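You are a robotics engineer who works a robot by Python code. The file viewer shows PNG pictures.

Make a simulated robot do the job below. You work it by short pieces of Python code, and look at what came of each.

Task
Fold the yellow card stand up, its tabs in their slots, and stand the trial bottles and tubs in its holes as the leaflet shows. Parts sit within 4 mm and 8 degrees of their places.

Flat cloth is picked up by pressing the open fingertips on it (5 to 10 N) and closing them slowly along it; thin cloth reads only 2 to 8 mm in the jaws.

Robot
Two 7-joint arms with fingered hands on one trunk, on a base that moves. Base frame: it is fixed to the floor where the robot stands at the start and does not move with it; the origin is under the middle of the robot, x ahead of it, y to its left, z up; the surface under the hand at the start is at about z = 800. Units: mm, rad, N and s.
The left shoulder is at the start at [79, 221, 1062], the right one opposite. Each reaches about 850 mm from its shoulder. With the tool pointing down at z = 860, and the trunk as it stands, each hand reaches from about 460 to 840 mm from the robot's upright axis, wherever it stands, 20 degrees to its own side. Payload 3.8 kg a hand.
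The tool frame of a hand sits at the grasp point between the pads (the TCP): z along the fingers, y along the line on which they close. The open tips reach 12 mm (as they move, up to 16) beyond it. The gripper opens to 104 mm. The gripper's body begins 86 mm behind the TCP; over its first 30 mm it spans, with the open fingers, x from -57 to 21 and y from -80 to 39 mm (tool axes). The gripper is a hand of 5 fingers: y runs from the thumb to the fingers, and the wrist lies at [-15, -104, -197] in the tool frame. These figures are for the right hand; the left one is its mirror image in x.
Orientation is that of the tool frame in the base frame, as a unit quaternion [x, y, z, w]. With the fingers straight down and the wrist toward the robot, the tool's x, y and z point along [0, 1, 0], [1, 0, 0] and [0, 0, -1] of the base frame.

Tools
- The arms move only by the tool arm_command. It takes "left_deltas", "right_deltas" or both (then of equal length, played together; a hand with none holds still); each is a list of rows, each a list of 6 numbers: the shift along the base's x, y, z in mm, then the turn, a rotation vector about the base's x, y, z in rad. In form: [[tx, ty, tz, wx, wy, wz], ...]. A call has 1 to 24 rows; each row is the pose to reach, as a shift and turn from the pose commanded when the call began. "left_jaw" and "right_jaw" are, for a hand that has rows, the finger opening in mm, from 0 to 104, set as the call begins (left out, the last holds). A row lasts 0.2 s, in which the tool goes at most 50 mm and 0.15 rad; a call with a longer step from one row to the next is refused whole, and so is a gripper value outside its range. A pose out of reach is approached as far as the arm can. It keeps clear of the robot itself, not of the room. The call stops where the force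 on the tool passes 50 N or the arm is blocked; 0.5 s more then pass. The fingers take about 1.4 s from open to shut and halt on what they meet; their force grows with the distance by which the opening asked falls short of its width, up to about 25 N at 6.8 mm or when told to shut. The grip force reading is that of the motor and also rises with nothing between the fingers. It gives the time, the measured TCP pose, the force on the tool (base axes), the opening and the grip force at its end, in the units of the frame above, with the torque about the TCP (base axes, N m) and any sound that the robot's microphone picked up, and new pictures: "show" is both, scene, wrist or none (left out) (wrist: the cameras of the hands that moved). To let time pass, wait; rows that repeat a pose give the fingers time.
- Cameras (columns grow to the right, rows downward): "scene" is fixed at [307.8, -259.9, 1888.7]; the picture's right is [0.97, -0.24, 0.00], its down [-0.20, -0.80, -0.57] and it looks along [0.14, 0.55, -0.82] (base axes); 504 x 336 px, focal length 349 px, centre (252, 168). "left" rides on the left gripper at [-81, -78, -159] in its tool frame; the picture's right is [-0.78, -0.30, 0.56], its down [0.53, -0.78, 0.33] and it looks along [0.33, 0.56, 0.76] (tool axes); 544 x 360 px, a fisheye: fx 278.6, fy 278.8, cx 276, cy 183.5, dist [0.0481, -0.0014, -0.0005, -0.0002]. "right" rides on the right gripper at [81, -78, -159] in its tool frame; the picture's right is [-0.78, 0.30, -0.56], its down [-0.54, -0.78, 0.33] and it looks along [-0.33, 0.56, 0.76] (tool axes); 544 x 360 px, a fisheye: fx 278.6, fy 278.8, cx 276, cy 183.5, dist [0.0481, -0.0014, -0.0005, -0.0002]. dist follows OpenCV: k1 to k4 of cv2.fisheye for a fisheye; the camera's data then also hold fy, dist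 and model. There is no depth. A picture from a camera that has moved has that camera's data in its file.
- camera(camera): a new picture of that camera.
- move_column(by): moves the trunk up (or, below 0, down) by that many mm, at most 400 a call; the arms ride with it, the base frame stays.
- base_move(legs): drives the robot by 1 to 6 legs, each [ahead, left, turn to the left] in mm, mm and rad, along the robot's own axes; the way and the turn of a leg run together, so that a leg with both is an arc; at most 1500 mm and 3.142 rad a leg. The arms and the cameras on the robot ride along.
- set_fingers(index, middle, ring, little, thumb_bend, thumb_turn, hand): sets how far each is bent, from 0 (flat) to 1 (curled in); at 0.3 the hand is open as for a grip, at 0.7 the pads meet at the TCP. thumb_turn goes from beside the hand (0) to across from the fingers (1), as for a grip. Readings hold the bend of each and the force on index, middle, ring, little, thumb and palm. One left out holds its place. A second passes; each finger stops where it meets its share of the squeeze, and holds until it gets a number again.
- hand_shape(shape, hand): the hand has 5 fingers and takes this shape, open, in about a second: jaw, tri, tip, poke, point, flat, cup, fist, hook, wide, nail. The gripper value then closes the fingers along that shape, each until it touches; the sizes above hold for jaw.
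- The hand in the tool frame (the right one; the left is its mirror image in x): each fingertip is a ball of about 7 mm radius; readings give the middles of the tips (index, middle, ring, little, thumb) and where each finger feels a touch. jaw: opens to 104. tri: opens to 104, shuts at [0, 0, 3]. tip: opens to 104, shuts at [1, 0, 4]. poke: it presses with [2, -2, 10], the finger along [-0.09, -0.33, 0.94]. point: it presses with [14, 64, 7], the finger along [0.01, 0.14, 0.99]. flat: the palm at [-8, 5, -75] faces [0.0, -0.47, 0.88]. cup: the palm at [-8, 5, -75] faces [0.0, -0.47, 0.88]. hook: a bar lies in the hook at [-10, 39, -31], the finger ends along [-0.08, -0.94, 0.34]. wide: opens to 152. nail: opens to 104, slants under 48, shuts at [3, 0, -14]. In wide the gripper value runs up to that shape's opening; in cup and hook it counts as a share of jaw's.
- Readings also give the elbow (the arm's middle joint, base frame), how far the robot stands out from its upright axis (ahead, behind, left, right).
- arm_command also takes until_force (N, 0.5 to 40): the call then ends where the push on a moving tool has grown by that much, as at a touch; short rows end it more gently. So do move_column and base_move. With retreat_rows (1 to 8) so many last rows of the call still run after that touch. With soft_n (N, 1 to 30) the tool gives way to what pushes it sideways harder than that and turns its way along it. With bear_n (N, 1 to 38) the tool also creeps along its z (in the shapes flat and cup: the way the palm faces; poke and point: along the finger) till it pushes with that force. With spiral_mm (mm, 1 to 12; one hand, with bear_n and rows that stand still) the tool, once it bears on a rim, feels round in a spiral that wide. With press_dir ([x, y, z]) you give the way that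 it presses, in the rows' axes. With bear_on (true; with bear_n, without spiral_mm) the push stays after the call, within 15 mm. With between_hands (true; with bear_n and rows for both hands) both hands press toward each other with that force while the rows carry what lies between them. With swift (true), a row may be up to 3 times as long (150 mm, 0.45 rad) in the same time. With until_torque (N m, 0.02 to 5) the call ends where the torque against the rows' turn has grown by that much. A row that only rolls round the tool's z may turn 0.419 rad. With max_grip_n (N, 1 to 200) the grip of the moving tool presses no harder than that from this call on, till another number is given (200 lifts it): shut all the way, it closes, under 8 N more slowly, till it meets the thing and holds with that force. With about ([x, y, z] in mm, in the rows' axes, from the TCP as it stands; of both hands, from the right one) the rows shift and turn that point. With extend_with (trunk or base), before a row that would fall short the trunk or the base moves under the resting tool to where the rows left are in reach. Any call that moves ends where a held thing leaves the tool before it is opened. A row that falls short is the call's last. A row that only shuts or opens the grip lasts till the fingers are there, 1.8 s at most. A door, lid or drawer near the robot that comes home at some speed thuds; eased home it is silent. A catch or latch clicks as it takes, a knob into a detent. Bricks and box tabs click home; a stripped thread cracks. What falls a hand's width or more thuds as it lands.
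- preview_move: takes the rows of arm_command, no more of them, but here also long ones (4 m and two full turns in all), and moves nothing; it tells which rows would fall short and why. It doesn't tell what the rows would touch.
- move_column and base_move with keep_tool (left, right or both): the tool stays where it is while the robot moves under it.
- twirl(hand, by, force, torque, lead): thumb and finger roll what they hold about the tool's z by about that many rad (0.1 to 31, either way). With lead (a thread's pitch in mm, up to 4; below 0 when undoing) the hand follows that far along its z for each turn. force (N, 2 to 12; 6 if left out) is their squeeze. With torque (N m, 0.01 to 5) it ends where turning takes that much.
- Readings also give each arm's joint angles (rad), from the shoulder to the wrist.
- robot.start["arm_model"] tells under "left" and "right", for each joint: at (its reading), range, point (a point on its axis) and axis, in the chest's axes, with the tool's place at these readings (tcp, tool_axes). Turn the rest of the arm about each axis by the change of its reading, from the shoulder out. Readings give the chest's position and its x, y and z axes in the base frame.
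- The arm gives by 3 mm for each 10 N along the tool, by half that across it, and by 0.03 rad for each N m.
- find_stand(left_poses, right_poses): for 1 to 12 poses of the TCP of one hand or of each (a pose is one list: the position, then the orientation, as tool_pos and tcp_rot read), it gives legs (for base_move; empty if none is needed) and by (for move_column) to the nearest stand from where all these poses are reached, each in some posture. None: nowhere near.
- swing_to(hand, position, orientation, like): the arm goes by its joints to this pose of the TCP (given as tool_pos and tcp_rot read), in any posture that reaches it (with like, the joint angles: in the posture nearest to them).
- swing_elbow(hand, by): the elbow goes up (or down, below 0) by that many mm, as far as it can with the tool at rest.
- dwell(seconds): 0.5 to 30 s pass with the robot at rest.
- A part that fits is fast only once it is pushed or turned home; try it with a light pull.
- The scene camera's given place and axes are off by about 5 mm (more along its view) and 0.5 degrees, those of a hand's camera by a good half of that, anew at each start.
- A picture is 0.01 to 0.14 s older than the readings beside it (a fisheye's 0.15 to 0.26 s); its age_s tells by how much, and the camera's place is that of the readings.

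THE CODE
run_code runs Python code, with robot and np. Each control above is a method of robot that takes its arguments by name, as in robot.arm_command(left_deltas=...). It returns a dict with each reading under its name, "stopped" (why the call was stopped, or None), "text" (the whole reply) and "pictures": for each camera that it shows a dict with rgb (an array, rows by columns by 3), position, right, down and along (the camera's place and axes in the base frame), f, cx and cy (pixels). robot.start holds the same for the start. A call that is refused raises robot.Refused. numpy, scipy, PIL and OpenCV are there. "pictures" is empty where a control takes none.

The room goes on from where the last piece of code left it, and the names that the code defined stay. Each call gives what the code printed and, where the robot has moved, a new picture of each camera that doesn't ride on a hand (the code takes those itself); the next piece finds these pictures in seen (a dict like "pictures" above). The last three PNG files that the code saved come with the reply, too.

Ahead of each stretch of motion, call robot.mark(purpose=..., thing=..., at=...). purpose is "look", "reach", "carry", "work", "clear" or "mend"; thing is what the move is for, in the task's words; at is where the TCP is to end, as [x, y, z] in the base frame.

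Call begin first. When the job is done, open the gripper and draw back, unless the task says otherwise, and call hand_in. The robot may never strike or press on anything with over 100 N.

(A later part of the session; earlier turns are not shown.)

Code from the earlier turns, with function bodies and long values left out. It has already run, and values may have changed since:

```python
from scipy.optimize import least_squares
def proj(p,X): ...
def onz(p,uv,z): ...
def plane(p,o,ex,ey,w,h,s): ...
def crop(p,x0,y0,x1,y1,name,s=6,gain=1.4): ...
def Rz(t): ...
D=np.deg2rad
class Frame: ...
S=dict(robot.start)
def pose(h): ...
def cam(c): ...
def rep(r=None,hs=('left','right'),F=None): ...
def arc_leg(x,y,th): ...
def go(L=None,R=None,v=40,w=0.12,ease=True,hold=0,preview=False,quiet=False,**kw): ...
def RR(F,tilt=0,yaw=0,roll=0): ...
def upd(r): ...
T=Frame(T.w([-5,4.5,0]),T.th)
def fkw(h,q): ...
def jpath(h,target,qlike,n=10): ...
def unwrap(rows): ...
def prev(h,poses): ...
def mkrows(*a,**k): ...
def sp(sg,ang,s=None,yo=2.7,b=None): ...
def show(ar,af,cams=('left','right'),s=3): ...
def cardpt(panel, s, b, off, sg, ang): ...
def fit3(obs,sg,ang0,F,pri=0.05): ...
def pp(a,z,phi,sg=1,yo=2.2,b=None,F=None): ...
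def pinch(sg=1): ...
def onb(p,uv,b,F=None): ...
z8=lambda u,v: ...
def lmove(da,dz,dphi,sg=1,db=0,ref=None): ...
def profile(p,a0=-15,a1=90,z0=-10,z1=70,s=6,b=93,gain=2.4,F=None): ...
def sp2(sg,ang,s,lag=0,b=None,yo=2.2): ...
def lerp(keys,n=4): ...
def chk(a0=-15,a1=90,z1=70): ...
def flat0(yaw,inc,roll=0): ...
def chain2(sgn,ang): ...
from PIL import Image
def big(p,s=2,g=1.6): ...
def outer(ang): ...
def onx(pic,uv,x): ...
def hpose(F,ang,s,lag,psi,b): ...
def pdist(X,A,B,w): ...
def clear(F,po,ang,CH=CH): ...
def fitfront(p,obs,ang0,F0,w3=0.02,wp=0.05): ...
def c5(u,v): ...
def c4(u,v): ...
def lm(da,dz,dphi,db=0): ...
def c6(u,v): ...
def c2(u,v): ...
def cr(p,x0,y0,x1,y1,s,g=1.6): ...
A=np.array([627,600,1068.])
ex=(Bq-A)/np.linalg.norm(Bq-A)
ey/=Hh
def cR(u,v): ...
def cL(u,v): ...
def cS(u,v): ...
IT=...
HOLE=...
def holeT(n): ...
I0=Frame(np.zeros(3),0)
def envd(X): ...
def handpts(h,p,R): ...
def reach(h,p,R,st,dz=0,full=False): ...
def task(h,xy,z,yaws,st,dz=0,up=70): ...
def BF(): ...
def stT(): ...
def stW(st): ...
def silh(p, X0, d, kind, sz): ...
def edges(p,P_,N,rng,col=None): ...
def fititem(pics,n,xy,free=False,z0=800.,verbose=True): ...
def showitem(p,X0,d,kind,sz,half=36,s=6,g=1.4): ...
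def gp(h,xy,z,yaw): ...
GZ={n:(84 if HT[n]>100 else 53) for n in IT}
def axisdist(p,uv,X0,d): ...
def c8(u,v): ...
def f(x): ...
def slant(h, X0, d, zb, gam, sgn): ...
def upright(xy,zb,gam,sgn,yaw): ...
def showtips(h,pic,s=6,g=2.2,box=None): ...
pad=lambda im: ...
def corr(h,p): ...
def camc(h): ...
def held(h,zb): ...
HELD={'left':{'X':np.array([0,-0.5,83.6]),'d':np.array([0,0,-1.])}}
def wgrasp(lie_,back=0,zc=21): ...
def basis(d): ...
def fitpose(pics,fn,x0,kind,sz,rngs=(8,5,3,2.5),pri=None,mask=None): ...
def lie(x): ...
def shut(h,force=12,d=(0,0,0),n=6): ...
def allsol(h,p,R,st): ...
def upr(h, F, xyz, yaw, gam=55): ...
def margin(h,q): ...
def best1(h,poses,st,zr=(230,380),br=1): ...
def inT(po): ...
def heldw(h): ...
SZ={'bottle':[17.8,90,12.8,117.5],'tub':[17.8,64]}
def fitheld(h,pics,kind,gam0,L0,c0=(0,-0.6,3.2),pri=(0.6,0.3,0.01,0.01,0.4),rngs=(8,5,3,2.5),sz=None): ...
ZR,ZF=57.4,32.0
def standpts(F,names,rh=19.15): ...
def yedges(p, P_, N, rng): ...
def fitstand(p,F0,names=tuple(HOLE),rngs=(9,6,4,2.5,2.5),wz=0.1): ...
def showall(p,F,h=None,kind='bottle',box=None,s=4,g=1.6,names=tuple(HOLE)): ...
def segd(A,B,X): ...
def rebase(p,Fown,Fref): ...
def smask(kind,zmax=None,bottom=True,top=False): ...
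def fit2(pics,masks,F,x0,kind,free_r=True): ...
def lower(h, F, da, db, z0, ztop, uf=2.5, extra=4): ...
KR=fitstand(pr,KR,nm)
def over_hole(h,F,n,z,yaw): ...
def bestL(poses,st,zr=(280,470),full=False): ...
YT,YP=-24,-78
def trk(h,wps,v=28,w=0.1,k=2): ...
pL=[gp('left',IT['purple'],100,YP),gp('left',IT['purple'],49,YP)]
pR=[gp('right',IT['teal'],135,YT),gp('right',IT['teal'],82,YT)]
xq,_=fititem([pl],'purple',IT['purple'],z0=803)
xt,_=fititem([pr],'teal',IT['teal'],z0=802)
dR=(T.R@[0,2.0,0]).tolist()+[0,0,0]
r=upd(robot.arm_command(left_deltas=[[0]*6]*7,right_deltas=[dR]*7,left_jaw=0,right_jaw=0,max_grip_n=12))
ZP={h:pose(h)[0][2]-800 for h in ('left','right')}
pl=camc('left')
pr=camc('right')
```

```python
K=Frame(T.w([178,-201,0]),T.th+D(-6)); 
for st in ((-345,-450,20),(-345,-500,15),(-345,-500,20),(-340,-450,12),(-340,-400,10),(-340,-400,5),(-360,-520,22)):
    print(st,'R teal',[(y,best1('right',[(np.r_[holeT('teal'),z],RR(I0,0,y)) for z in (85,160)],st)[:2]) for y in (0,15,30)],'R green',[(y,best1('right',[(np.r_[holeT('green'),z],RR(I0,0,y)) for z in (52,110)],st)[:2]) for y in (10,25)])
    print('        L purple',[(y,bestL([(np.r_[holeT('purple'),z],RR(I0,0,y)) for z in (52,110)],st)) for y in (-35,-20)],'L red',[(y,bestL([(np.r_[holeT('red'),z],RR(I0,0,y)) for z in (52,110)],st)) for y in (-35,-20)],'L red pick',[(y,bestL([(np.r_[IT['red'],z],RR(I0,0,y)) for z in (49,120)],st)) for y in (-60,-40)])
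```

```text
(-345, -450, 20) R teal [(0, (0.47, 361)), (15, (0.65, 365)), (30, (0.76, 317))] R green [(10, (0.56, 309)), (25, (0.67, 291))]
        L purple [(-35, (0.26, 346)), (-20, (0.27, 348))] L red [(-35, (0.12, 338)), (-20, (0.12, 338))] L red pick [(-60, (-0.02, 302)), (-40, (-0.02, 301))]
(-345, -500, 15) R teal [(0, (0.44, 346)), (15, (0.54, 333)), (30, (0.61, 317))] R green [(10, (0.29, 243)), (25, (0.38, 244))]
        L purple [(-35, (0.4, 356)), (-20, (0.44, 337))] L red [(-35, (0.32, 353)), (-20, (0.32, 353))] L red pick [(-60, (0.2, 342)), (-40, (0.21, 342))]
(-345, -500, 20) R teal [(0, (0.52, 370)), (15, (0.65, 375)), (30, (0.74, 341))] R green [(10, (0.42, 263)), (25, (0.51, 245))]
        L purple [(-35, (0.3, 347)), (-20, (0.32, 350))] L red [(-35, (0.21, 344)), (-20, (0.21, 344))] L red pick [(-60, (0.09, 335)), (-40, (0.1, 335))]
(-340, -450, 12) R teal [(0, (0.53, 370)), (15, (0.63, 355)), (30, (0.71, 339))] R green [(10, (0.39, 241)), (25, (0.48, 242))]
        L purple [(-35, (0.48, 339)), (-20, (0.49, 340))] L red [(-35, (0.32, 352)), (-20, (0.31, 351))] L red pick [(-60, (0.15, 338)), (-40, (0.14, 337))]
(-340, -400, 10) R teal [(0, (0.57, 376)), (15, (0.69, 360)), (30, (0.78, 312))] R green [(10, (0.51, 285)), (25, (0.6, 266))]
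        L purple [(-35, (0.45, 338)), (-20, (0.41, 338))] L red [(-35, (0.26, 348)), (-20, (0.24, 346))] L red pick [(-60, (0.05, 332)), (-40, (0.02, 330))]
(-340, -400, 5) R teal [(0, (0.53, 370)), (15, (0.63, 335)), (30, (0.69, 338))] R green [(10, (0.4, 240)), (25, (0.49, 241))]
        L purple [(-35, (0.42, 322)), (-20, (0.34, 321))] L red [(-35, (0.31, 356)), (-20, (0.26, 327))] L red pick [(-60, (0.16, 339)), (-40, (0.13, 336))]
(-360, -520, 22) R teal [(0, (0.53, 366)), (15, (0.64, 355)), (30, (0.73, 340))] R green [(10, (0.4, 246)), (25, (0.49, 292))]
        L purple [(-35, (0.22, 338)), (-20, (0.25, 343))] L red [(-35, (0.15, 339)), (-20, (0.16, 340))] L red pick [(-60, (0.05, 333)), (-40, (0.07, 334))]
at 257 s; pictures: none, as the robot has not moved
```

```python
Q3=(-340,-440,11); B=BF()
p,R=pose('right'); p2,R2=pose('left')
pR=[(p+[0,0,40],R),(p+T.R@[25,45,115],R),(B.w([540,30,218]),RR(B,0,4))]
pL=[(p2+[0,0,45],R2),(p2+T.R@[-25,38,135],Rz(D(3))@R2),(B.w([410,500,218]),RR(B,0,-28))]
trk('left',pL,k=4); trk('right',pR,k=4)
robot.mark(purpose='carry',thing='teal bottle and purple tub',at=K.w([*HOLE['teal'],85]).tolist())
r=go(L=pL,R=pR,v=24,w=0.08); print(r.get('heard'),T.l(np.array(S['left_elbow'])),T.l(np.array(S['right_elbow'])))
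pl=camc('left'); pr=camc('right')
Image.fromarray(np.hstack([big(pl,1.2,1.4),big(pr,1.2,1.4)])).save('c1.png')
```

```text
q [-0.79, 1.98, 1.02, 1.1, 2.28, -1.2, -0.92] m 0.36 elb [174.0, -237.0, 322.0] tcp [485.0, -472.0, 146.0]
  q [-0.52, 1.7, 1.07, 1.39, 2.01, -1.37, -0.66] m 0.63 elb [130.0, -172.0, 301.0] tcp [433.0, -413.0, 205.0]
  q [-0.4, 1.34, 1.26, 1.75, 1.79, -1.62, -0.43] m 0.39 elb [74.0, -127.0, 227.0] tcp [350.0, -346.0, 218.0]
  q [2.01, 0.98, -1.56, 1.98, -1.88, 1.25, -2.26] m 0.53 elb [-312.0, -1027.0, 300.0] tcp [100.0, -955.0, 143.0]
  q [2.12, 0.72, -1.51, 1.88, -1.81, 1.41, -2.1] m 0.59 elb [-246.0, -1007.0, 338.0] tcp [138.0, -887.0, 207.0]
  q [2.17, 0.41, -1.52, 1.73, -1.84, 1.51, -1.88] m 0.50 elb [-170.0, -961.0, 362.0] tcp [184.0, -804.0, 218.0]
t 260.0 stopped: None | ["left joints allow a turn about the tool's z of: [1.222, -1.571]", "right joints allow a turn about the tool's z of: [1.745, -0.873]"]
left pos [ 350.5 -346.3  217.8] y [0.45, -0.89, -0.0] z [0.01, 0.0, -1.0] F [-0.2 -0.1 -0.5] w 27.7 ff [6.3, 5.7, 0.0, 0.1, 11.7, 0.1] q [-0.28, 1.33, 1.17, 1.75, 1.76, -1.65, -0.43]
right pos [ 184.2 -804.7  217.2] y [0.86, -0.52, 0.01] z [0.01, -0.01, -1.0] F [ 0.2 -0.2 -0.8] w 26.1 ff [7.4, 4.1, 0.0, 0.1, 11.0, 0.0] q [2.17, 0.42, -1.52, 1.74, -1.84, 1.51, -1.88]
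None [  78.4 -130.8  218.7] [-170.8 -960.1  361.7]
at 260 s; pictures: scene, c1.png
```

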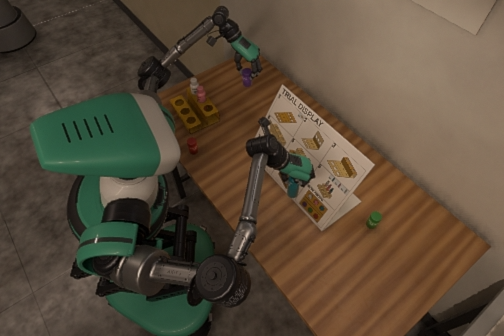

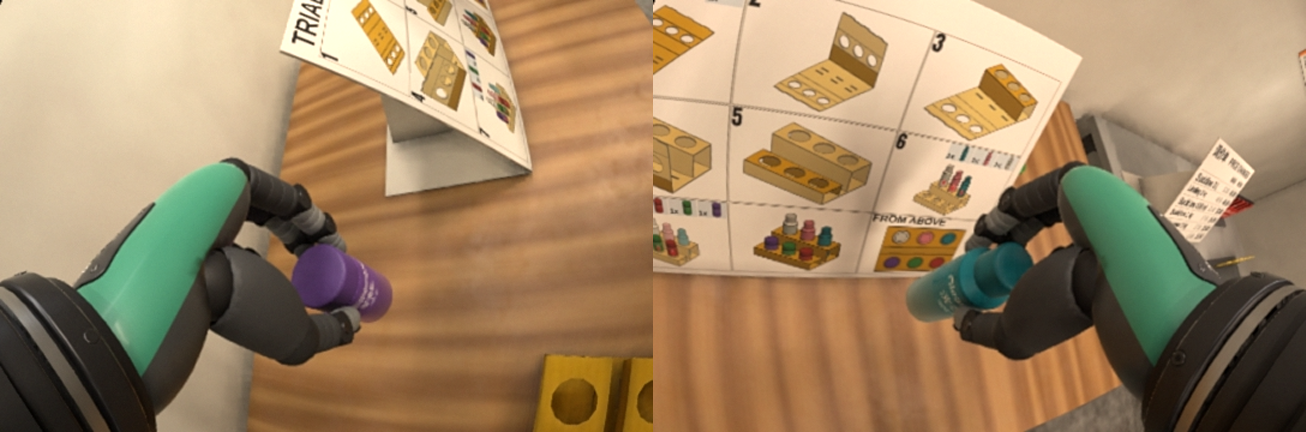

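```python
im=plane(pr,A+ey*130+ex*120,ex,ey,300,185,4); Image.fromarray(np.clip(im*1.3,0,255).astype(np.uint8)).save('c2.png')
b_,hb=stW(Q3); r=upd(robot.base_move(legs=[arc_leg(b_[0],b_[1],hb)])); rep(r); print(stT())
pl=camc('left'); pr=camc('right')
nm=('teal','purple','green','red'); KR=fitstand(pr,KR,nm)
Image.fromarray(big(pr,2,1.4)).save('r.png')
```

```text
t 262.9 stopped: None | []
left pos [-32.5 130.6 217.7] y [0.96, -0.28, 0.0] z [0.0, 0.0, -1.0] F [ 0.2 -0.7 -0.9] w 27.1 ff [6.2, 4.9, 0.0, 0.1, 11.7, 0.1] q [-0.28, 1.33, 1.17, 1.76, 1.76, -1.65, -0.43]
right pos [ 188.7 -305.9  217.1] y [0.96, 0.27, -0.0] z [0.0, -0.0, -1.0] F [ 0.5  0.1 -1.1] w 26.2 ff [7.2, 4.0, 0.0, 0.1, 10.8, 0.0] q [2.17, 0.41, -1.52, 1.73, -1.84, 1.51, -1.88]
(np.float64(-341.0), np.float64(-437.0), 11.8)
stand off [-5.56, 2.1, -0.24, 0.34, 0.19] n 96 med 0.11 T [ 178.3 -204.6    1.1] -5.8 deg
at 263 s; pictures: scene, c2.png, r.png
```

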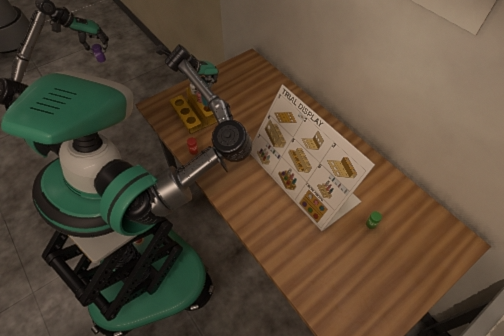

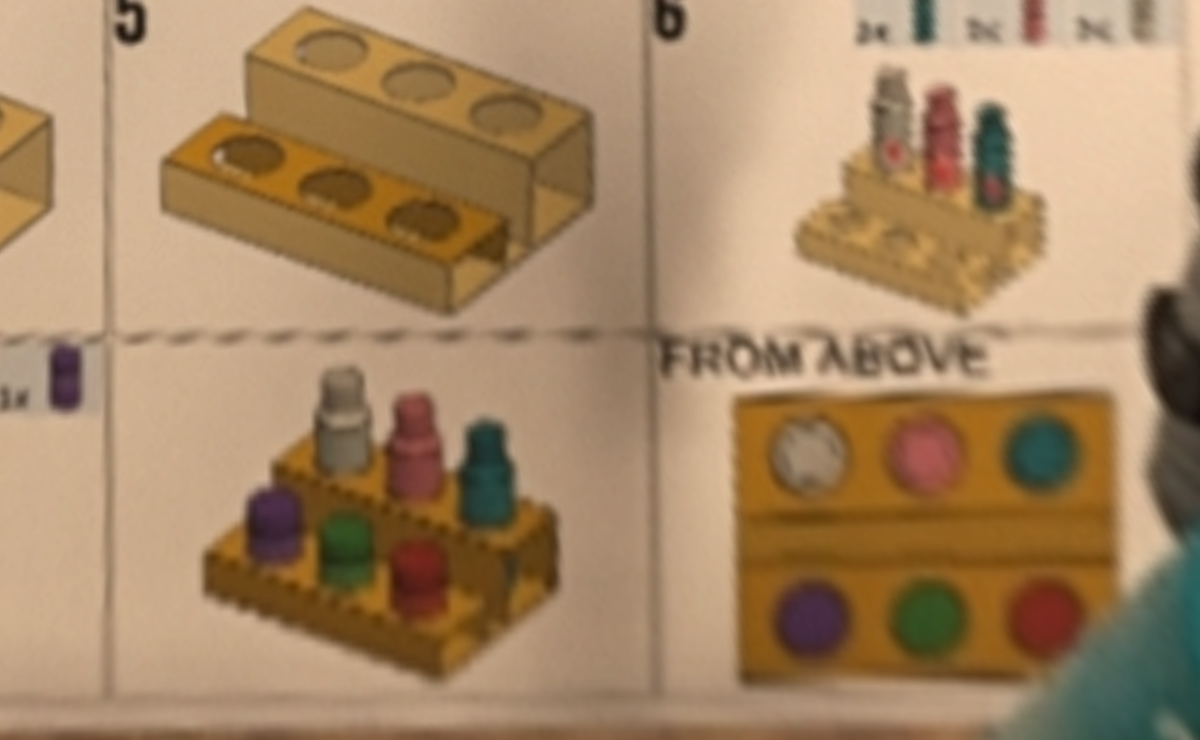

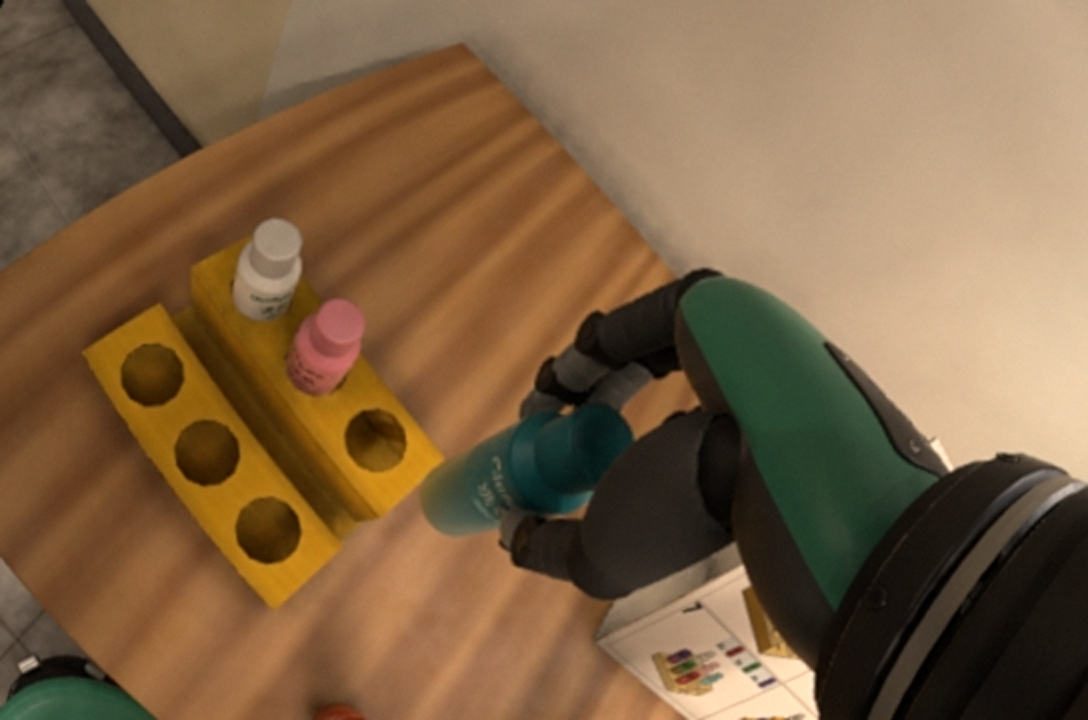

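```python
HELD['right']={'X':np.array([0,-2.5,80.5]),'d':np.array([0,0,-1.])}
hov=over_hole('right',KR,'teal',ZR+15,14)
r=go(R=[(hov[0]+T.R@[-4,-10,22],hov[1]),hov],v=18)
pr=camc('right'); KR=fitstand(pr,KR,nm)
def fitfoot(h,pic,F,kind,ztop,zmax=60,r0=None):
    # upright item whose foot is at a known height: fit a, b, lean and radius from its lower part
    X_,d_=heldw(h); x0=np.r_[F.l(X_)[:2],0,0,0]; sz=np.array(SZ[kind],float); z=ztop; m=smask(kind,zmax); x=x0.copy()
    def fn(x):
        d=np.array([x[2]/57.3,x[3]/57.3,1]); s=sz.copy(); s[0]+=x[4]; return F.w([x[0],x[1],z]),F.R@d/np.linalg.norm(d),kind,s
    for rng in (6,4,2.5,2.5):
        e=edges(pic,*silh(pic,*fn(x)),rng)
        so=least_squares(lambda y:np.r_[((proj(pic,silh(pic,*fn(y))[0])-e[0])*e[1]).sum(1)[e[2]&m],0.03*(y[:2]-x0[:2]),0.6*y[2:4],0.7*y[4]],x,loss='cauchy',f_scale=.5); x=so.x
    print('foot',x[:2].round(1),'z %.1f'%z,'lean',x[2:4].round(1),'r %.2f'%(sz[0]+x[4]),'n',int((e[2]&m).sum()),'med %.2f'%np.median(abs(so.fun)),'| by fingers',x0[:2].round(1)); return x,fn(x)
zf=pose('right')[0][2]-800-ZP['right']
x,fp=fitfoot('right',pr,KR,'bottle',zf)
Image.fromarray(showall(pr,KR,fp[:2],s=7,names=('teal',),g=1.9)).save('c1.png'); crop(pr,190,190,330,290,s=7,gain=1.9,name='c2.png')
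```

```text
t 264.5 stopped: None | ["right joints allow a turn about the tool's z of: [1.396, -0.873]"]
right pos [ 215.3 -265.4  153.1] y [0.97, 0.24, -0.0] z [-0.0, -0.0, -1.0] F [ 0.2 -0.4 -0.3] w 25.8 ff [7.2, 4.0, 0.0, 0.0, 10.7, 0.0] q [2.07, 0.28, -1.61, 1.59, -1.95, 1.42, -1.83]
stand off [2.1, 0.35, -2.07, 0.04, 0.25] n 81 med 0.11 T [ 180.4 -204.4   -1. ] -5.7 deg
foot [ 42.3 -59.4] z 70.9 lean [0.5 0.3] r 18.03 n 18 med 0.19 | by fingers [ 38.4 -58.2]
at 265 s; pictures: scene, c1.png, c2.png
```

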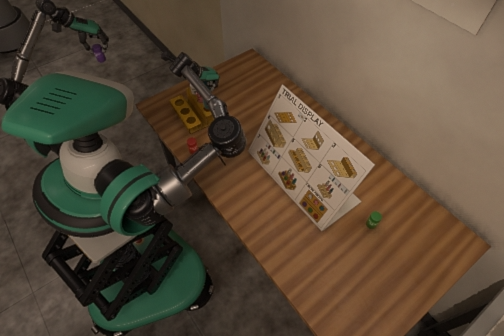

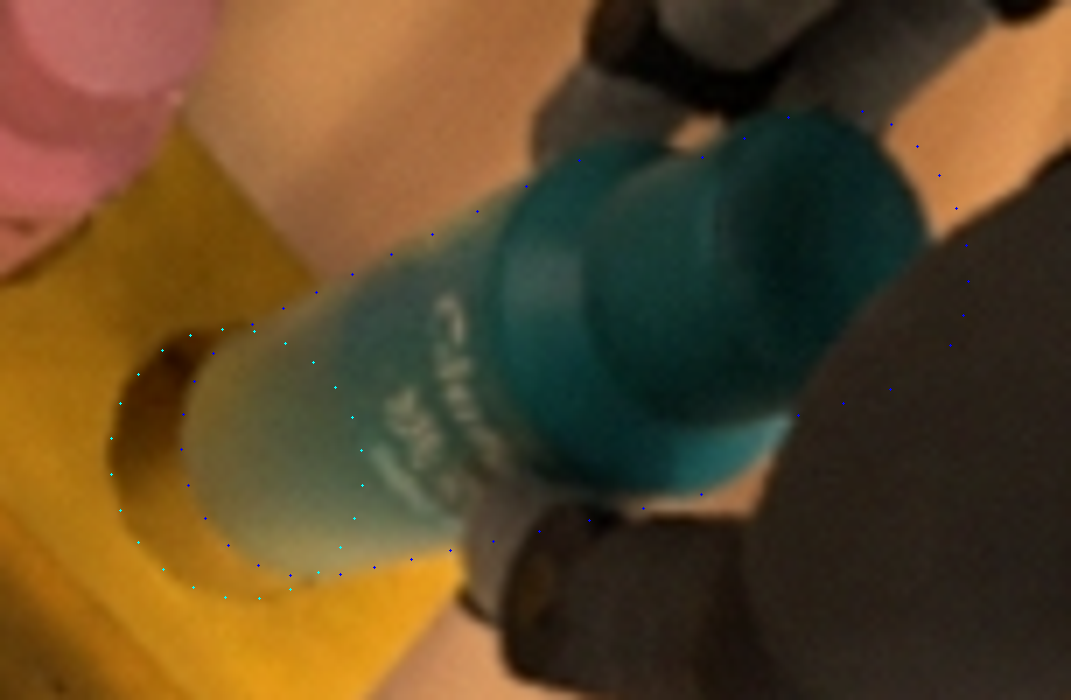

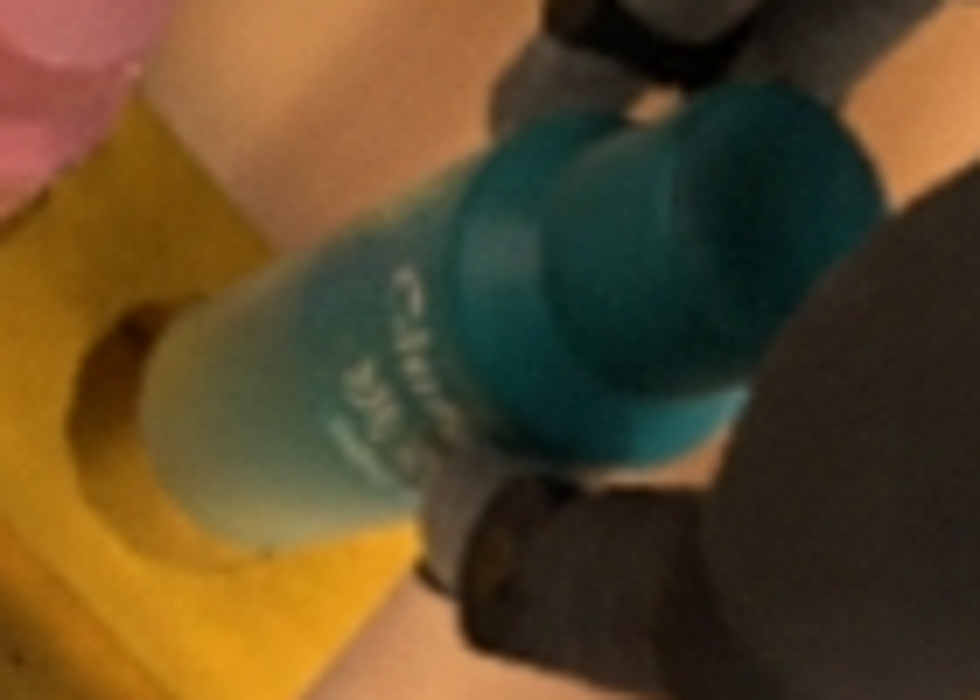

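```python
foot=KR.w([x[0],x[1],zf])
for Hc in (114,116,118):
    c=KR.l(onz(pr,np.array([190+783/7,190+195/7]),foot[2]+Hc)); print(Hc,c,np.rad2deg((c[:2]-x[:2])/Hc).round(1))
t=np.array(S['right_fingertips']); print(t[[0,1,4]]); p,R=pose('right')
cy=(t[0,1]+t[1,1])/2; cen=np.array([(t[0,0]+t[1,0])/2,(cy+1.7+t[4,1])/2,4.]); c=KR.l(p+R@cen); print(cen,c,np.rad2deg((c[:2]-x[:2])/(c[2]-zf)).round(1))
```

```text
114 [ 44.1 -56.  184.9] [0.9 1.7]
116 [ 42.5 -55.3 186.9] [0.1 2.1]
118 [ 40.8 -54.5 188.9] [-0.7  2.4]
[[  9.3  19.    4.7]
 [ -8.6  16.8   4.6]
 [  0.8 -25.    3. ]]
[ 0.4 -2.7  4. ] [ 38.1 -57.8 150.1] [-3.   1.2]
at 265 s; pictures: none, as the robot has not moved
```

```python
def lower(h,F,da,db,z0,ztop,uf=2.5,extra=4,lean=(0,0),L=80):
    w=D(np.array([lean[1],-lean[0],0.])); da-=D(lean[0])*L; db-=D(lean[1])*L
    pts=[[da*.7,db*.7,-(z0-ztop)*.3],[da,db,-(z0-ztop)+4],[da,db,-(z0-ztop)+1],[da,db,-(z0-ztop)-2],[da,db,-(z0-ztop)-6]]
    zend=-(z0-2.5); z=pts[-1][2]
    pts+=[[da,db,zz] for zz in np.linspace(z,zend+4,int(np.ceil((z-zend-4)/5))+1)[1:]]+[[da,db,zend+1],[da,db,zend-1.5],[da,db,zend-extra]]
    p0,_=pose(h)
    r=upd(robot.arm_command(**{h+'_deltas':[np.r_[F.R@np.array(q),F.R@w*(.7 if i==0 else 1)].tolist() for i,q in enumerate(pts)]},until_force=uf)); rep(r,hs=(h,))
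    print('moved',(F.R.T@(pose(h)[0]-p0)).round(1),'foot z %.1f'%(z0+pose(h)[0][2]-p0[2]),'rows',len(pts)); return r
r=lower('right',KR,-2.3,1.7,zf,ZR,lean=(-1.3,1.4))
pr=camc('right'); Image.fromarray(big(pr,2,1.5)).save('r.png')
```

```text
t 268.7 stopped: stopped in row 17 (right hand): the force on the tool changed by as much as was asked; the commanded pose now lies on the row's line, as far along as the tool got | ["right joints allow a turn about the tool's z of: [1.571, -0.873]", "stopped in row 17 (right hand): the force on the tool changed by as much as was asked; the commanded pose now lies on the row's line, as far along as the tool got"]
right pos [ 214.3 -264.4   84.8] y [0.97, 0.24, -0.01] z [-0.02, 0.02, -1.0] F [-0.5 -1.2 -0.9] w 26.8 ff [8.2, 4.0, 0.0, 0.0, 11.6, 0.0] q [1.96, 0.3, -1.68, 1.63, -2.05, 1.32, -1.75]
moved [ -1.1   0.9 -68.3] foot z 2.6 rows 17
at 269 s; pictures: scene, r.png
```

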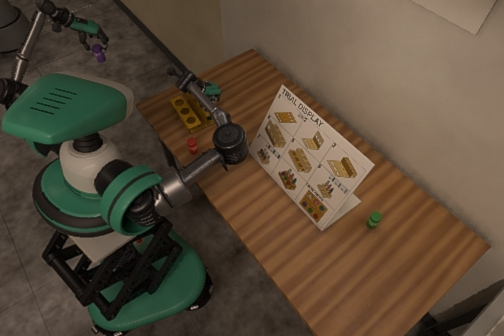

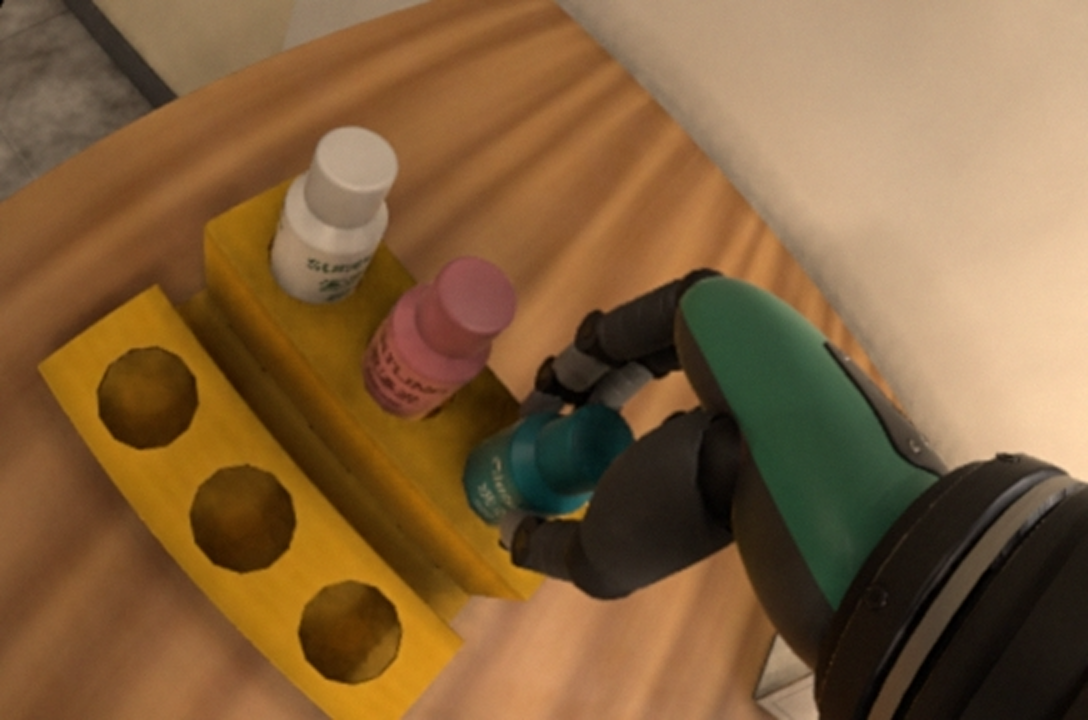

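```python
P3=(-260,-850,0)
print('red pick at P3',[(y,bestL([(np.r_[IT['red'],z],RR(I0,0,y)) for z in (49,120)],P3,zr=(200,470))) for y in (-40,-20,0,20)])
B=BF(); p,R=pose('right')
pR=[(p+[0,0,62],R),(p+T.R@[-10,-45,112],R),(B.w([470,-205,200]),RR(B,0,6))]
HELD['left']={'X':np.array([0.5,-2.5,47.5]),'d':np.array([0,0,-1.])}
KLc=Frame(T.w([176,-199,3]),T.th+D(-6)); hov=over_hole('left',KLc,'purple',ZF+20,-28)
pL=[(hov[0]+T.R@[-25,30,45],hov[1]),hov]
trk('left',pL+[(hov[0]-[0,0,50],hov[1])],k=4); trk('right',pR,k=4)
n=18; rl=mkrows('left',pL,n+2,26,0.1); rr=mkrows('right',pR,n,26,0.1)
print(robot.preview_move(left_deltas=rl.tolist(),right_deltas=[[0]*6]*2+rr.tolist())['text'].split('\n')[0])
```

```text
red pick at P3 [(-40, (0.39, 283)), (-20, (0.28, 285)), (0, (0.2, 230)), (20, (0.09, 227))]
  q [-0.32, 1.43, 1.08, 1.94, 1.81, -1.46, -0.23] m 0.55 elb [-360.0, 85.0, 242.0] tcp [19.0, 41.0, 210.0]
  q [-0.42, 1.66, 0.98, 2.03, 1.83, -1.18, -0.08] m 0.48 elb [-320.0, 89.0, 292.0] tcp [76.0, -50.0, 182.0]
  q [-0.57, 1.94, 0.94, 2.01, 1.81, -0.89, 0.03] m 0.50 elb [-255.0, 77.0, 336.0] tcp [130.0, -122.0, 136.0]
  q [-0.73, 2.03, 0.85, 2.01, 1.65, -0.67, 0.13] m 0.42 elb [-224.0, 72.0, 329.0] tcp [145.0, -139.0, 52.0]
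  q [2.05, 0.3, -1.6, 1.6, -1.95, 1.4, -1.82] m 0.61 elb [72.0, -634.0, 328.0] tcp [214.0, -264.0, 146.0]
  q [2.13, 0.55, -1.52, 1.83, -1.85, 1.48, -1.88] m 0.53 elb [58.0, -708.0, 345.0] tcp [198.0, -341.0, 198.0]
  q [2.14, 0.9, -1.49, 2.11, -1.8, 1.47, -2.0] m 0.41 elb [18.0, -803.0, 329.0] tcp [179.0, -442.0, 200.0]
  q [2.15, 1.28, -1.45, 2.28, -1.72, 1.44, -2.22] m 0.23 elb [-55.0, -879.0, 302.0] tcp [161.0, -542.0, 200.0]
every row is in reach
at 269 s; pictures: scene
```

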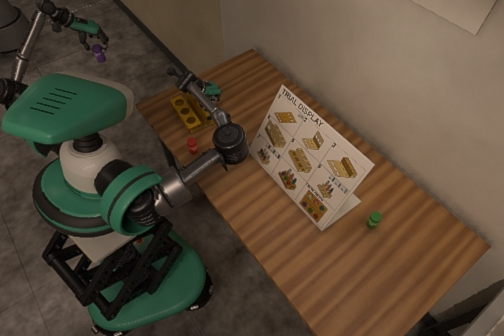

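```python
pR=[(p+[0,0,62],R),(p+T.R@[-6,-45,118],R),(B.w([500,-200,212]),RR(B,0,6))]
rr=[[0]*6]*2+mkrows('right',pR,21,26,0.1).tolist(); rl=[[0]*6]*6+mkrows('left',pL,17,26,0.1).tolist()
robot.mark(purpose='carry',thing='purple tub',at=over_hole('left',KLc,'purple',2.5,-28)[0].tolist())
r=upd(robot.arm_command(left_deltas=rl,right_deltas=rr,right_jaw=58)); rep(r); print(r.get('heard'),T.l(np.array(S['left_elbow'])),T.l(np.array(S['right_elbow'])))
pl=camc('left'); pr=camc('right'); nm=('purple','green','red')
KLc=fitstand(pl,KLc,nm,wz=0.3)
zf=pose('left')[0][2]-800-ZP['left']; x,fp=fitfoot('left',pl,KLc,'tub',zf,zmax=64)
Image.fromarray(showall(pl,KLc,fp[:2],'tub',s=5,names=nm,g=1.9)).save('c1.png'); Image.fromarray(big(pr,2,1.5)).save('r.png')
```

```text
t 275.4 stopped: None | ["left joints allow a turn about the tool's z of: [1.92, -2.269]", "right joints allow a turn about the tool's z of: [5.061, -0.524]"]
left pos [ 145.4 -140.7  103.8] y [0.88, -0.47, 0.0] z [0.0, -0.0, -1.0] F [ 0.6  0.3 -0.4] w 26.7 ff [6.7, 4.6, 0.0, 0.1, 11.4, 0.0] q [-0.66, 2.02, 0.9, 1.99, 1.75, -0.77, 0.1]
right pos [ 190.5 -532.7  212.1] y [0.95, 0.31, 0.0] z [0.0, 0.01, -1.0] F [-0.5  0.3  0. ] w 58.3 ff [0.1, 0.1, 0.1, 0.0, 0.0, 0.0] q [2.1, 1.19, -1.42, 2.15, -1.74, 1.44, -2.26]
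None [-229.9   68.9  341.9] [ -34.9 -864.3  309.7]
stand off [-1.99, 0.16, 0.92, -0.26, 0.43] n 60 med 0.11 T [ 174.  -198.6    3.9] -6.3 deg
foot [-39.5  56.4] z 53.8 lean [ 0.1 -1.5] r 18.11 n 17 med 0.10 | by fingers [-36.8  55.8]
at 275 s; pictures: scene, c1.png, r.png
```

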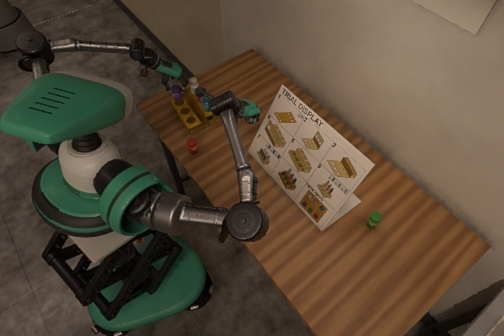

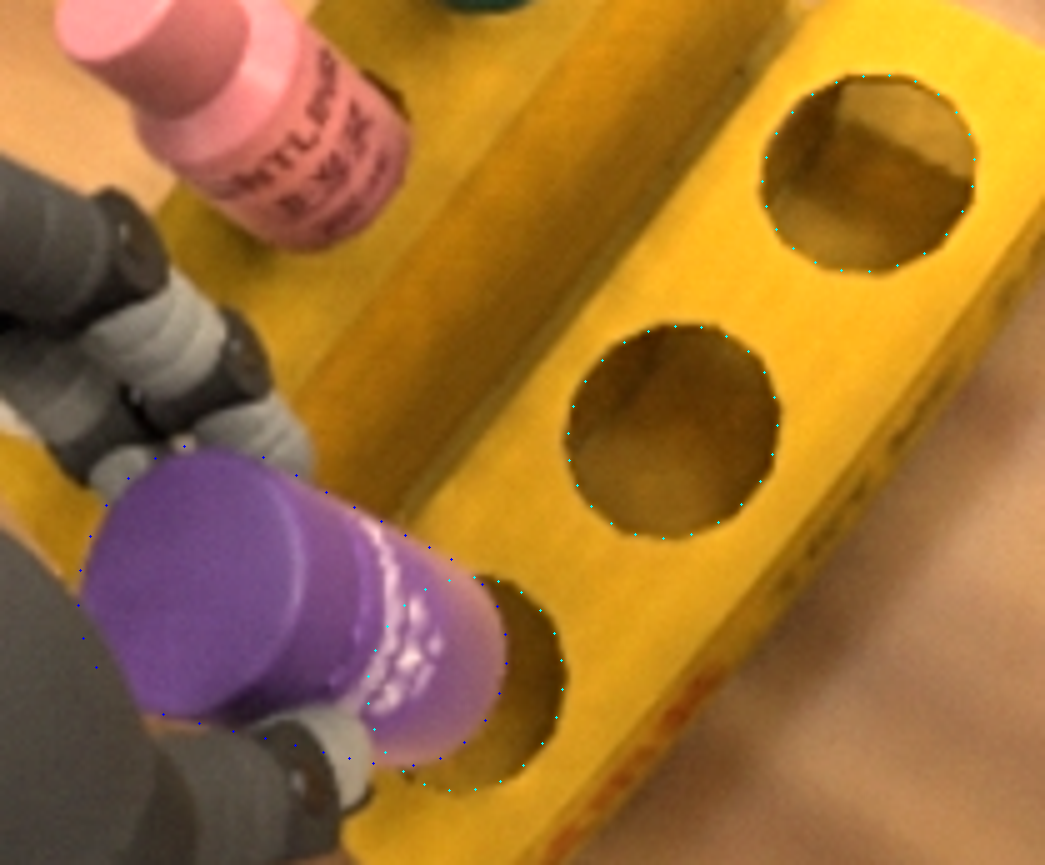

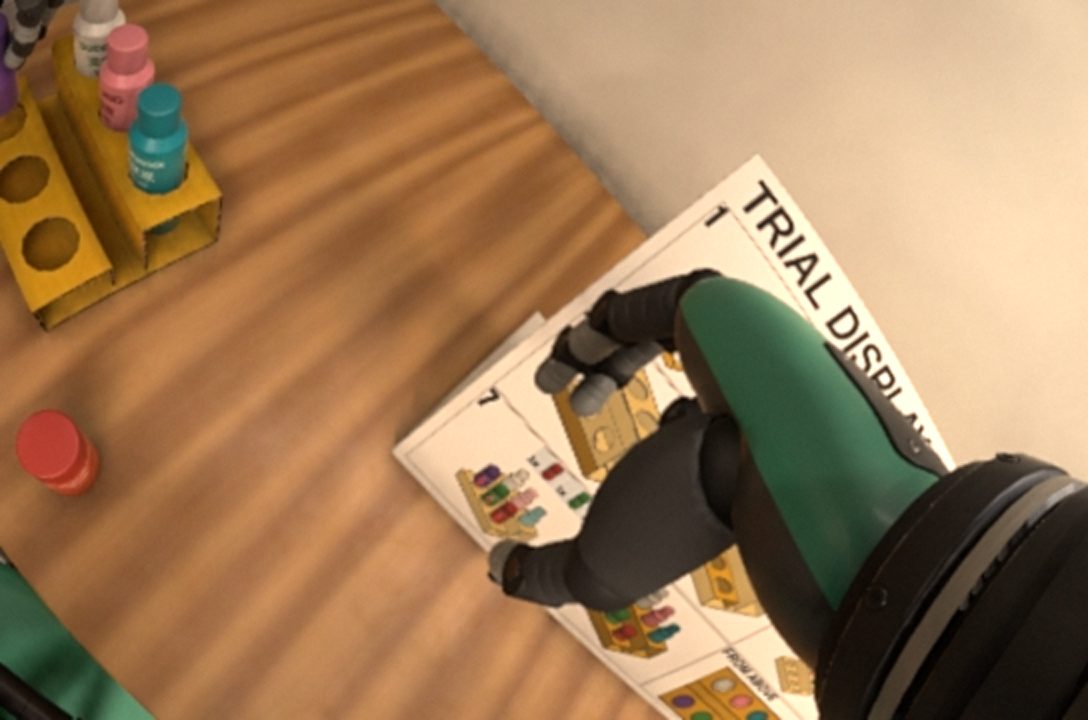

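```python
r=lower('left',KLc,-0.1,1.1,zf,ZF,lean=(0,-0.8),L=47)
pl=camc('left'); Image.fromarray(big(pl,2,1.5)).save('l.png'); print(np.round(S['left_fingertips'],1).tolist(),S.get('left_touch'))
```

```text
t 278.8 stopped: stopped in row 12 (left hand): the force on the tool changed by as much as was asked; the commanded pose now lies on the row's line, as far along as the tool got | ["left joints allow a turn about the tool's z of: [1.92, -2.269]", "stopped in row 12 (left hand): the force on the tool changed by as much as was asked; the commanded pose now lies on the row's line, as far along as the tool got"]
left pos [ 145.7 -137.6   51.5] y [0.88, -0.47, 0.01] z [0.0, -0.01, -1.0] F [-0.3 -0.4 -0.5] w 26.4 ff [6.6, 4.7, 0.0, 0.0, 11.3, 0.0] q [-0.74, 2.04, 0.84, 1.99, 1.68, -0.65, 0.1]
moved [ -0.1   3.1 -52.3] foot z 1.5 rows 12
[[-8.3, 19.4, 4.4], [9.5, 19.2, 4.1], [26.2, -4.2, -64.8], [36.7, -4.8, -71.0], [-0.3, -24.8, 2.9]] [[-8.5, 15.1, 3.9], [8.2, 14.2, 3.8], None, None, [0.4, -18.5, 3.6]]
at 279 s; pictures: scene, l.png
```

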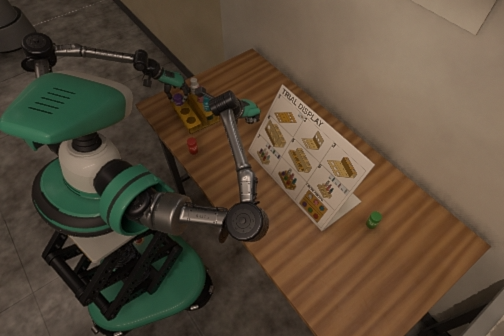

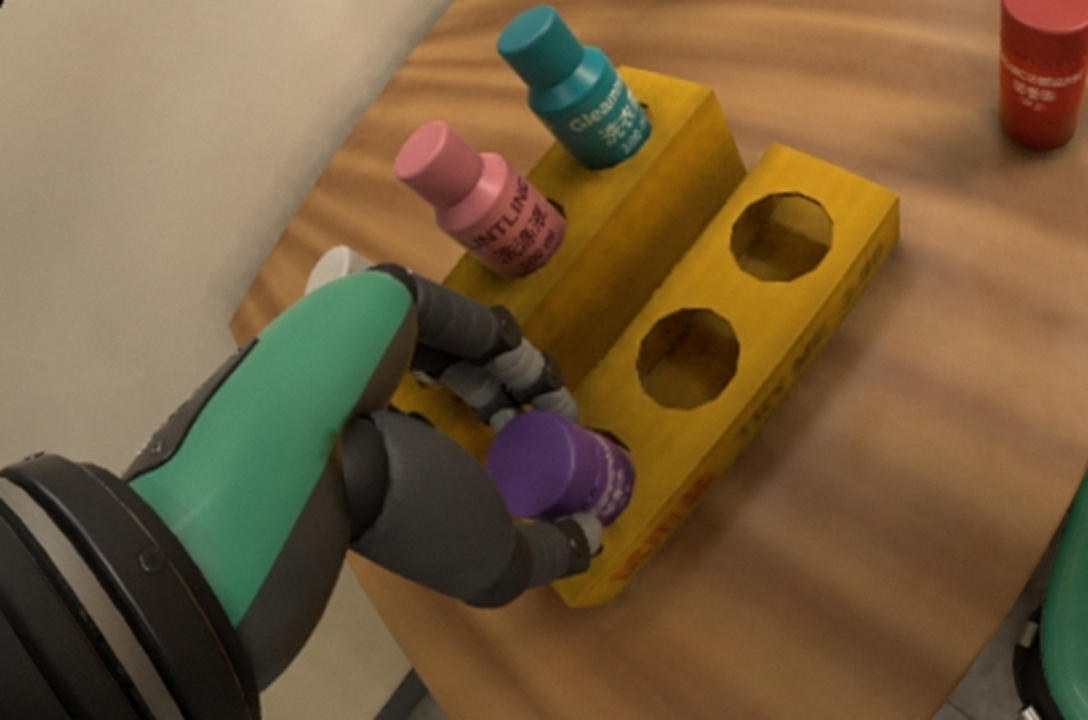

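```python
P3=(-262,-880,3)
print([(y,bestL([(np.r_[IT['red'],z],RR(I0,0,y)) for z in (49,120)],P3,zr=(200,470),full=True)) for y in (-55,-40,-25)])
print([(y,best1('right',[(np.r_[IT['green'],z],RR(I0,0,y)) for z in (49,130)],P3)) for y in (10,15,20)])
fititem([pl],'red',IT['red'],z0=803)
B=BF(); p,R=pose('left'); FP3=Frame(*stW(P3)); rl=FP3.l(T.w([*IT['red'],175])); print(rl)
pL=[(p+[0,0,40],R),(p+T.R@[-28,25,85],R),(B.w(rl+[10,-15,0]),RR(B,0,-45))]
trk('left',pL,k=4)
rw=mkrows('left',pL,None,28,0.10); print(robot.preview_move(left_deltas=rw.tolist())['text'].split('\n')[0])
robot.mark(purpose='clear',thing='purple tub',at=pL[-1][0].tolist())
r=upd(robot.arm_command(left_deltas=[[0]*6]*2+rw.tolist(),left_jaw=49)); rep(r,hs=('left',)); print(r.get('heard'),T.l(np.array(S['left_elbow'])))
pl=camc('left'); Image.fromarray(big(pl,2,1.5)).save('l.png')
```

```text
[(-55, (0.59, 287, [1.6, 2.0, -1.3, 1.8, 2.3, -1.4, -1.2], 143, 264)), (-40, (0.51, 280, [1.7, 2.1, -1.5, 1.9, 2.2, -1.1, -1.1], 72, 196)), (-25, (0.43, 282, [1.7, 2.1, -1.5, 2.0, 2.0, -0.9, -0.8], 72, 197))]
[(10, (0.41, 338, 27, 94)), (15, (0.53, 318, 35, 99)), (20, (0.47, 353, 61, 126))]
red [  63.1 -367.7] [17.8 64. ] n 18 med 0.28
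[356. 487. 175.]
  q [-0.63, 1.99, 0.9, 1.99, 1.79, -0.8, 0.04] m 0.52 elb [-244.0, 72.0, 342.0] tcp [138.0, -131.0, 115.0]
  q [-0.48, 1.65, 0.96, 2.07, 1.84, -1.1, -0.17] m 0.44 elb [-324.0, 88.0, 290.0] tcp [71.0, -67.0, 155.0]
  q [-0.41, 1.33, 1.09, 2.04, 1.87, -1.44, -0.43] m 0.48 elb [-382.0, 77.0, 223.0] tcp [-5.0, 16.0, 171.0]
  q [-0.39, 1.17, 1.23, 1.87, 1.87, -1.72, -0.7] m 0.29 elb [-408.0, 61.0, 189.0] tcp [-78.0, 100.0, 175.0]
every row is in reach
t 284.2 stopped: None | ["left joints allow a turn about the tool's z of: [0.873, -1.92]"]
left pos [-77.4  99.  175.4] y [0.83, -0.55, 0.0] z [0.0, 0.0, -1.0] F [0.2 0.  0. ] w 49.8 ff [0.0, 0.0, 0.0, 0.0, 0.0, 0.0] q [-0.34, 1.16, 1.2, 1.87, 1.86, -1.74, -0.69]
None [-403.    60.5  182.3]
at 284 s; pictures: scene, l.png
```

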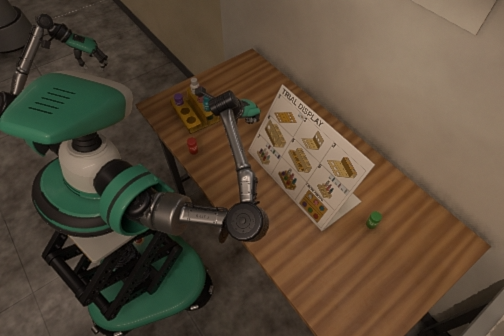

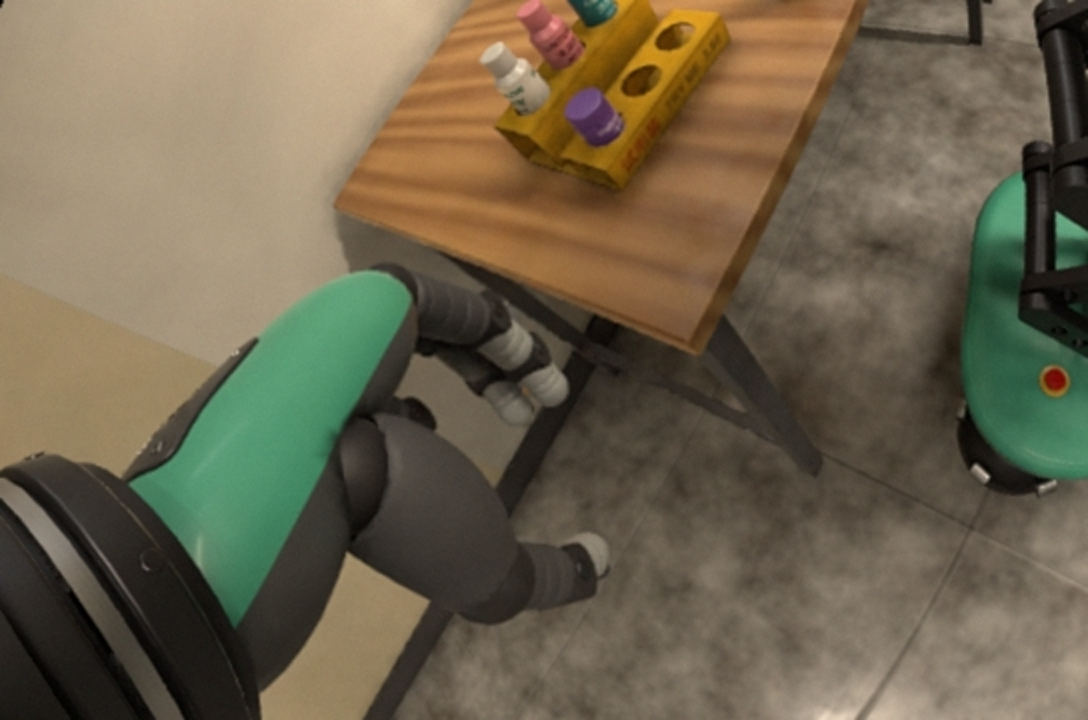

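```python
robot.mark(purpose='reach',thing='green and red tubs',at=T.w([*IT['green'],49]).tolist())
b_,hb=stW(P3); r=upd(robot.base_move(legs=[arc_leg(b_[0],b_[1],hb)])); rep(r); print(stT(),T.l(np.array(S['left_elbow'])),T.l(np.array(S['right_elbow'])))
pl=camc('left'); pr=camc('right')
xr,_=fititem([pl],'red',[66,-371],z0=803); xg,_=fititem([pr],'green',IT['green'],z0=801)
Image.fromarray(np.hstack([showitem(pl,T.w([*xr,3]),[0,0,1],'tub',SZ['tub'],50,5),showitem(pr,T.w([*xg,1]),[0,0,1],'tub',SZ['tub'],50,5)])).save('c1.png')
Image.fromarray(big(pr,2,1.3)).save('r.png')
```

```text
t 287.6 stopped: None | []
left pos [  82.2 -392.9  173.2] y [0.74, -0.67, 0.0] z [0.0, -0.0, -1.0] F [-0.2  0.4  0. ] w 49.8 ff [0.1, 0.0, 0.1, 0.1, 0.0, 0.0] q [-0.34, 1.16, 1.2, 1.88, 1.86, -1.74, -0.69]
right pos [  247.5 -1057.2   212.3] y [0.99, 0.15, 0.0] z [0.0, 0.0, -1.0] F [ 0.3 -0.3 -0.2] w 58.3 ff [0.0, 0.1, 0.0, 0.0, 0.1, 0.1] q [2.1, 1.19, -1.42, 2.15, -1.74, 1.44, -2.26]
(np.float64(-255.0), np.float64(-881.0), 2.9) [-245.7 -382.5  181.9] [  -25.8 -1350.5   307.7]
red [  63.5 -368.8] [17.8 64. ] n 34 med 0.20
green [  380.2 -1007.9] [17.8 64. ] n 34 med 0.66
at 288 s; pictures: scene, c1.png, r.png
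```

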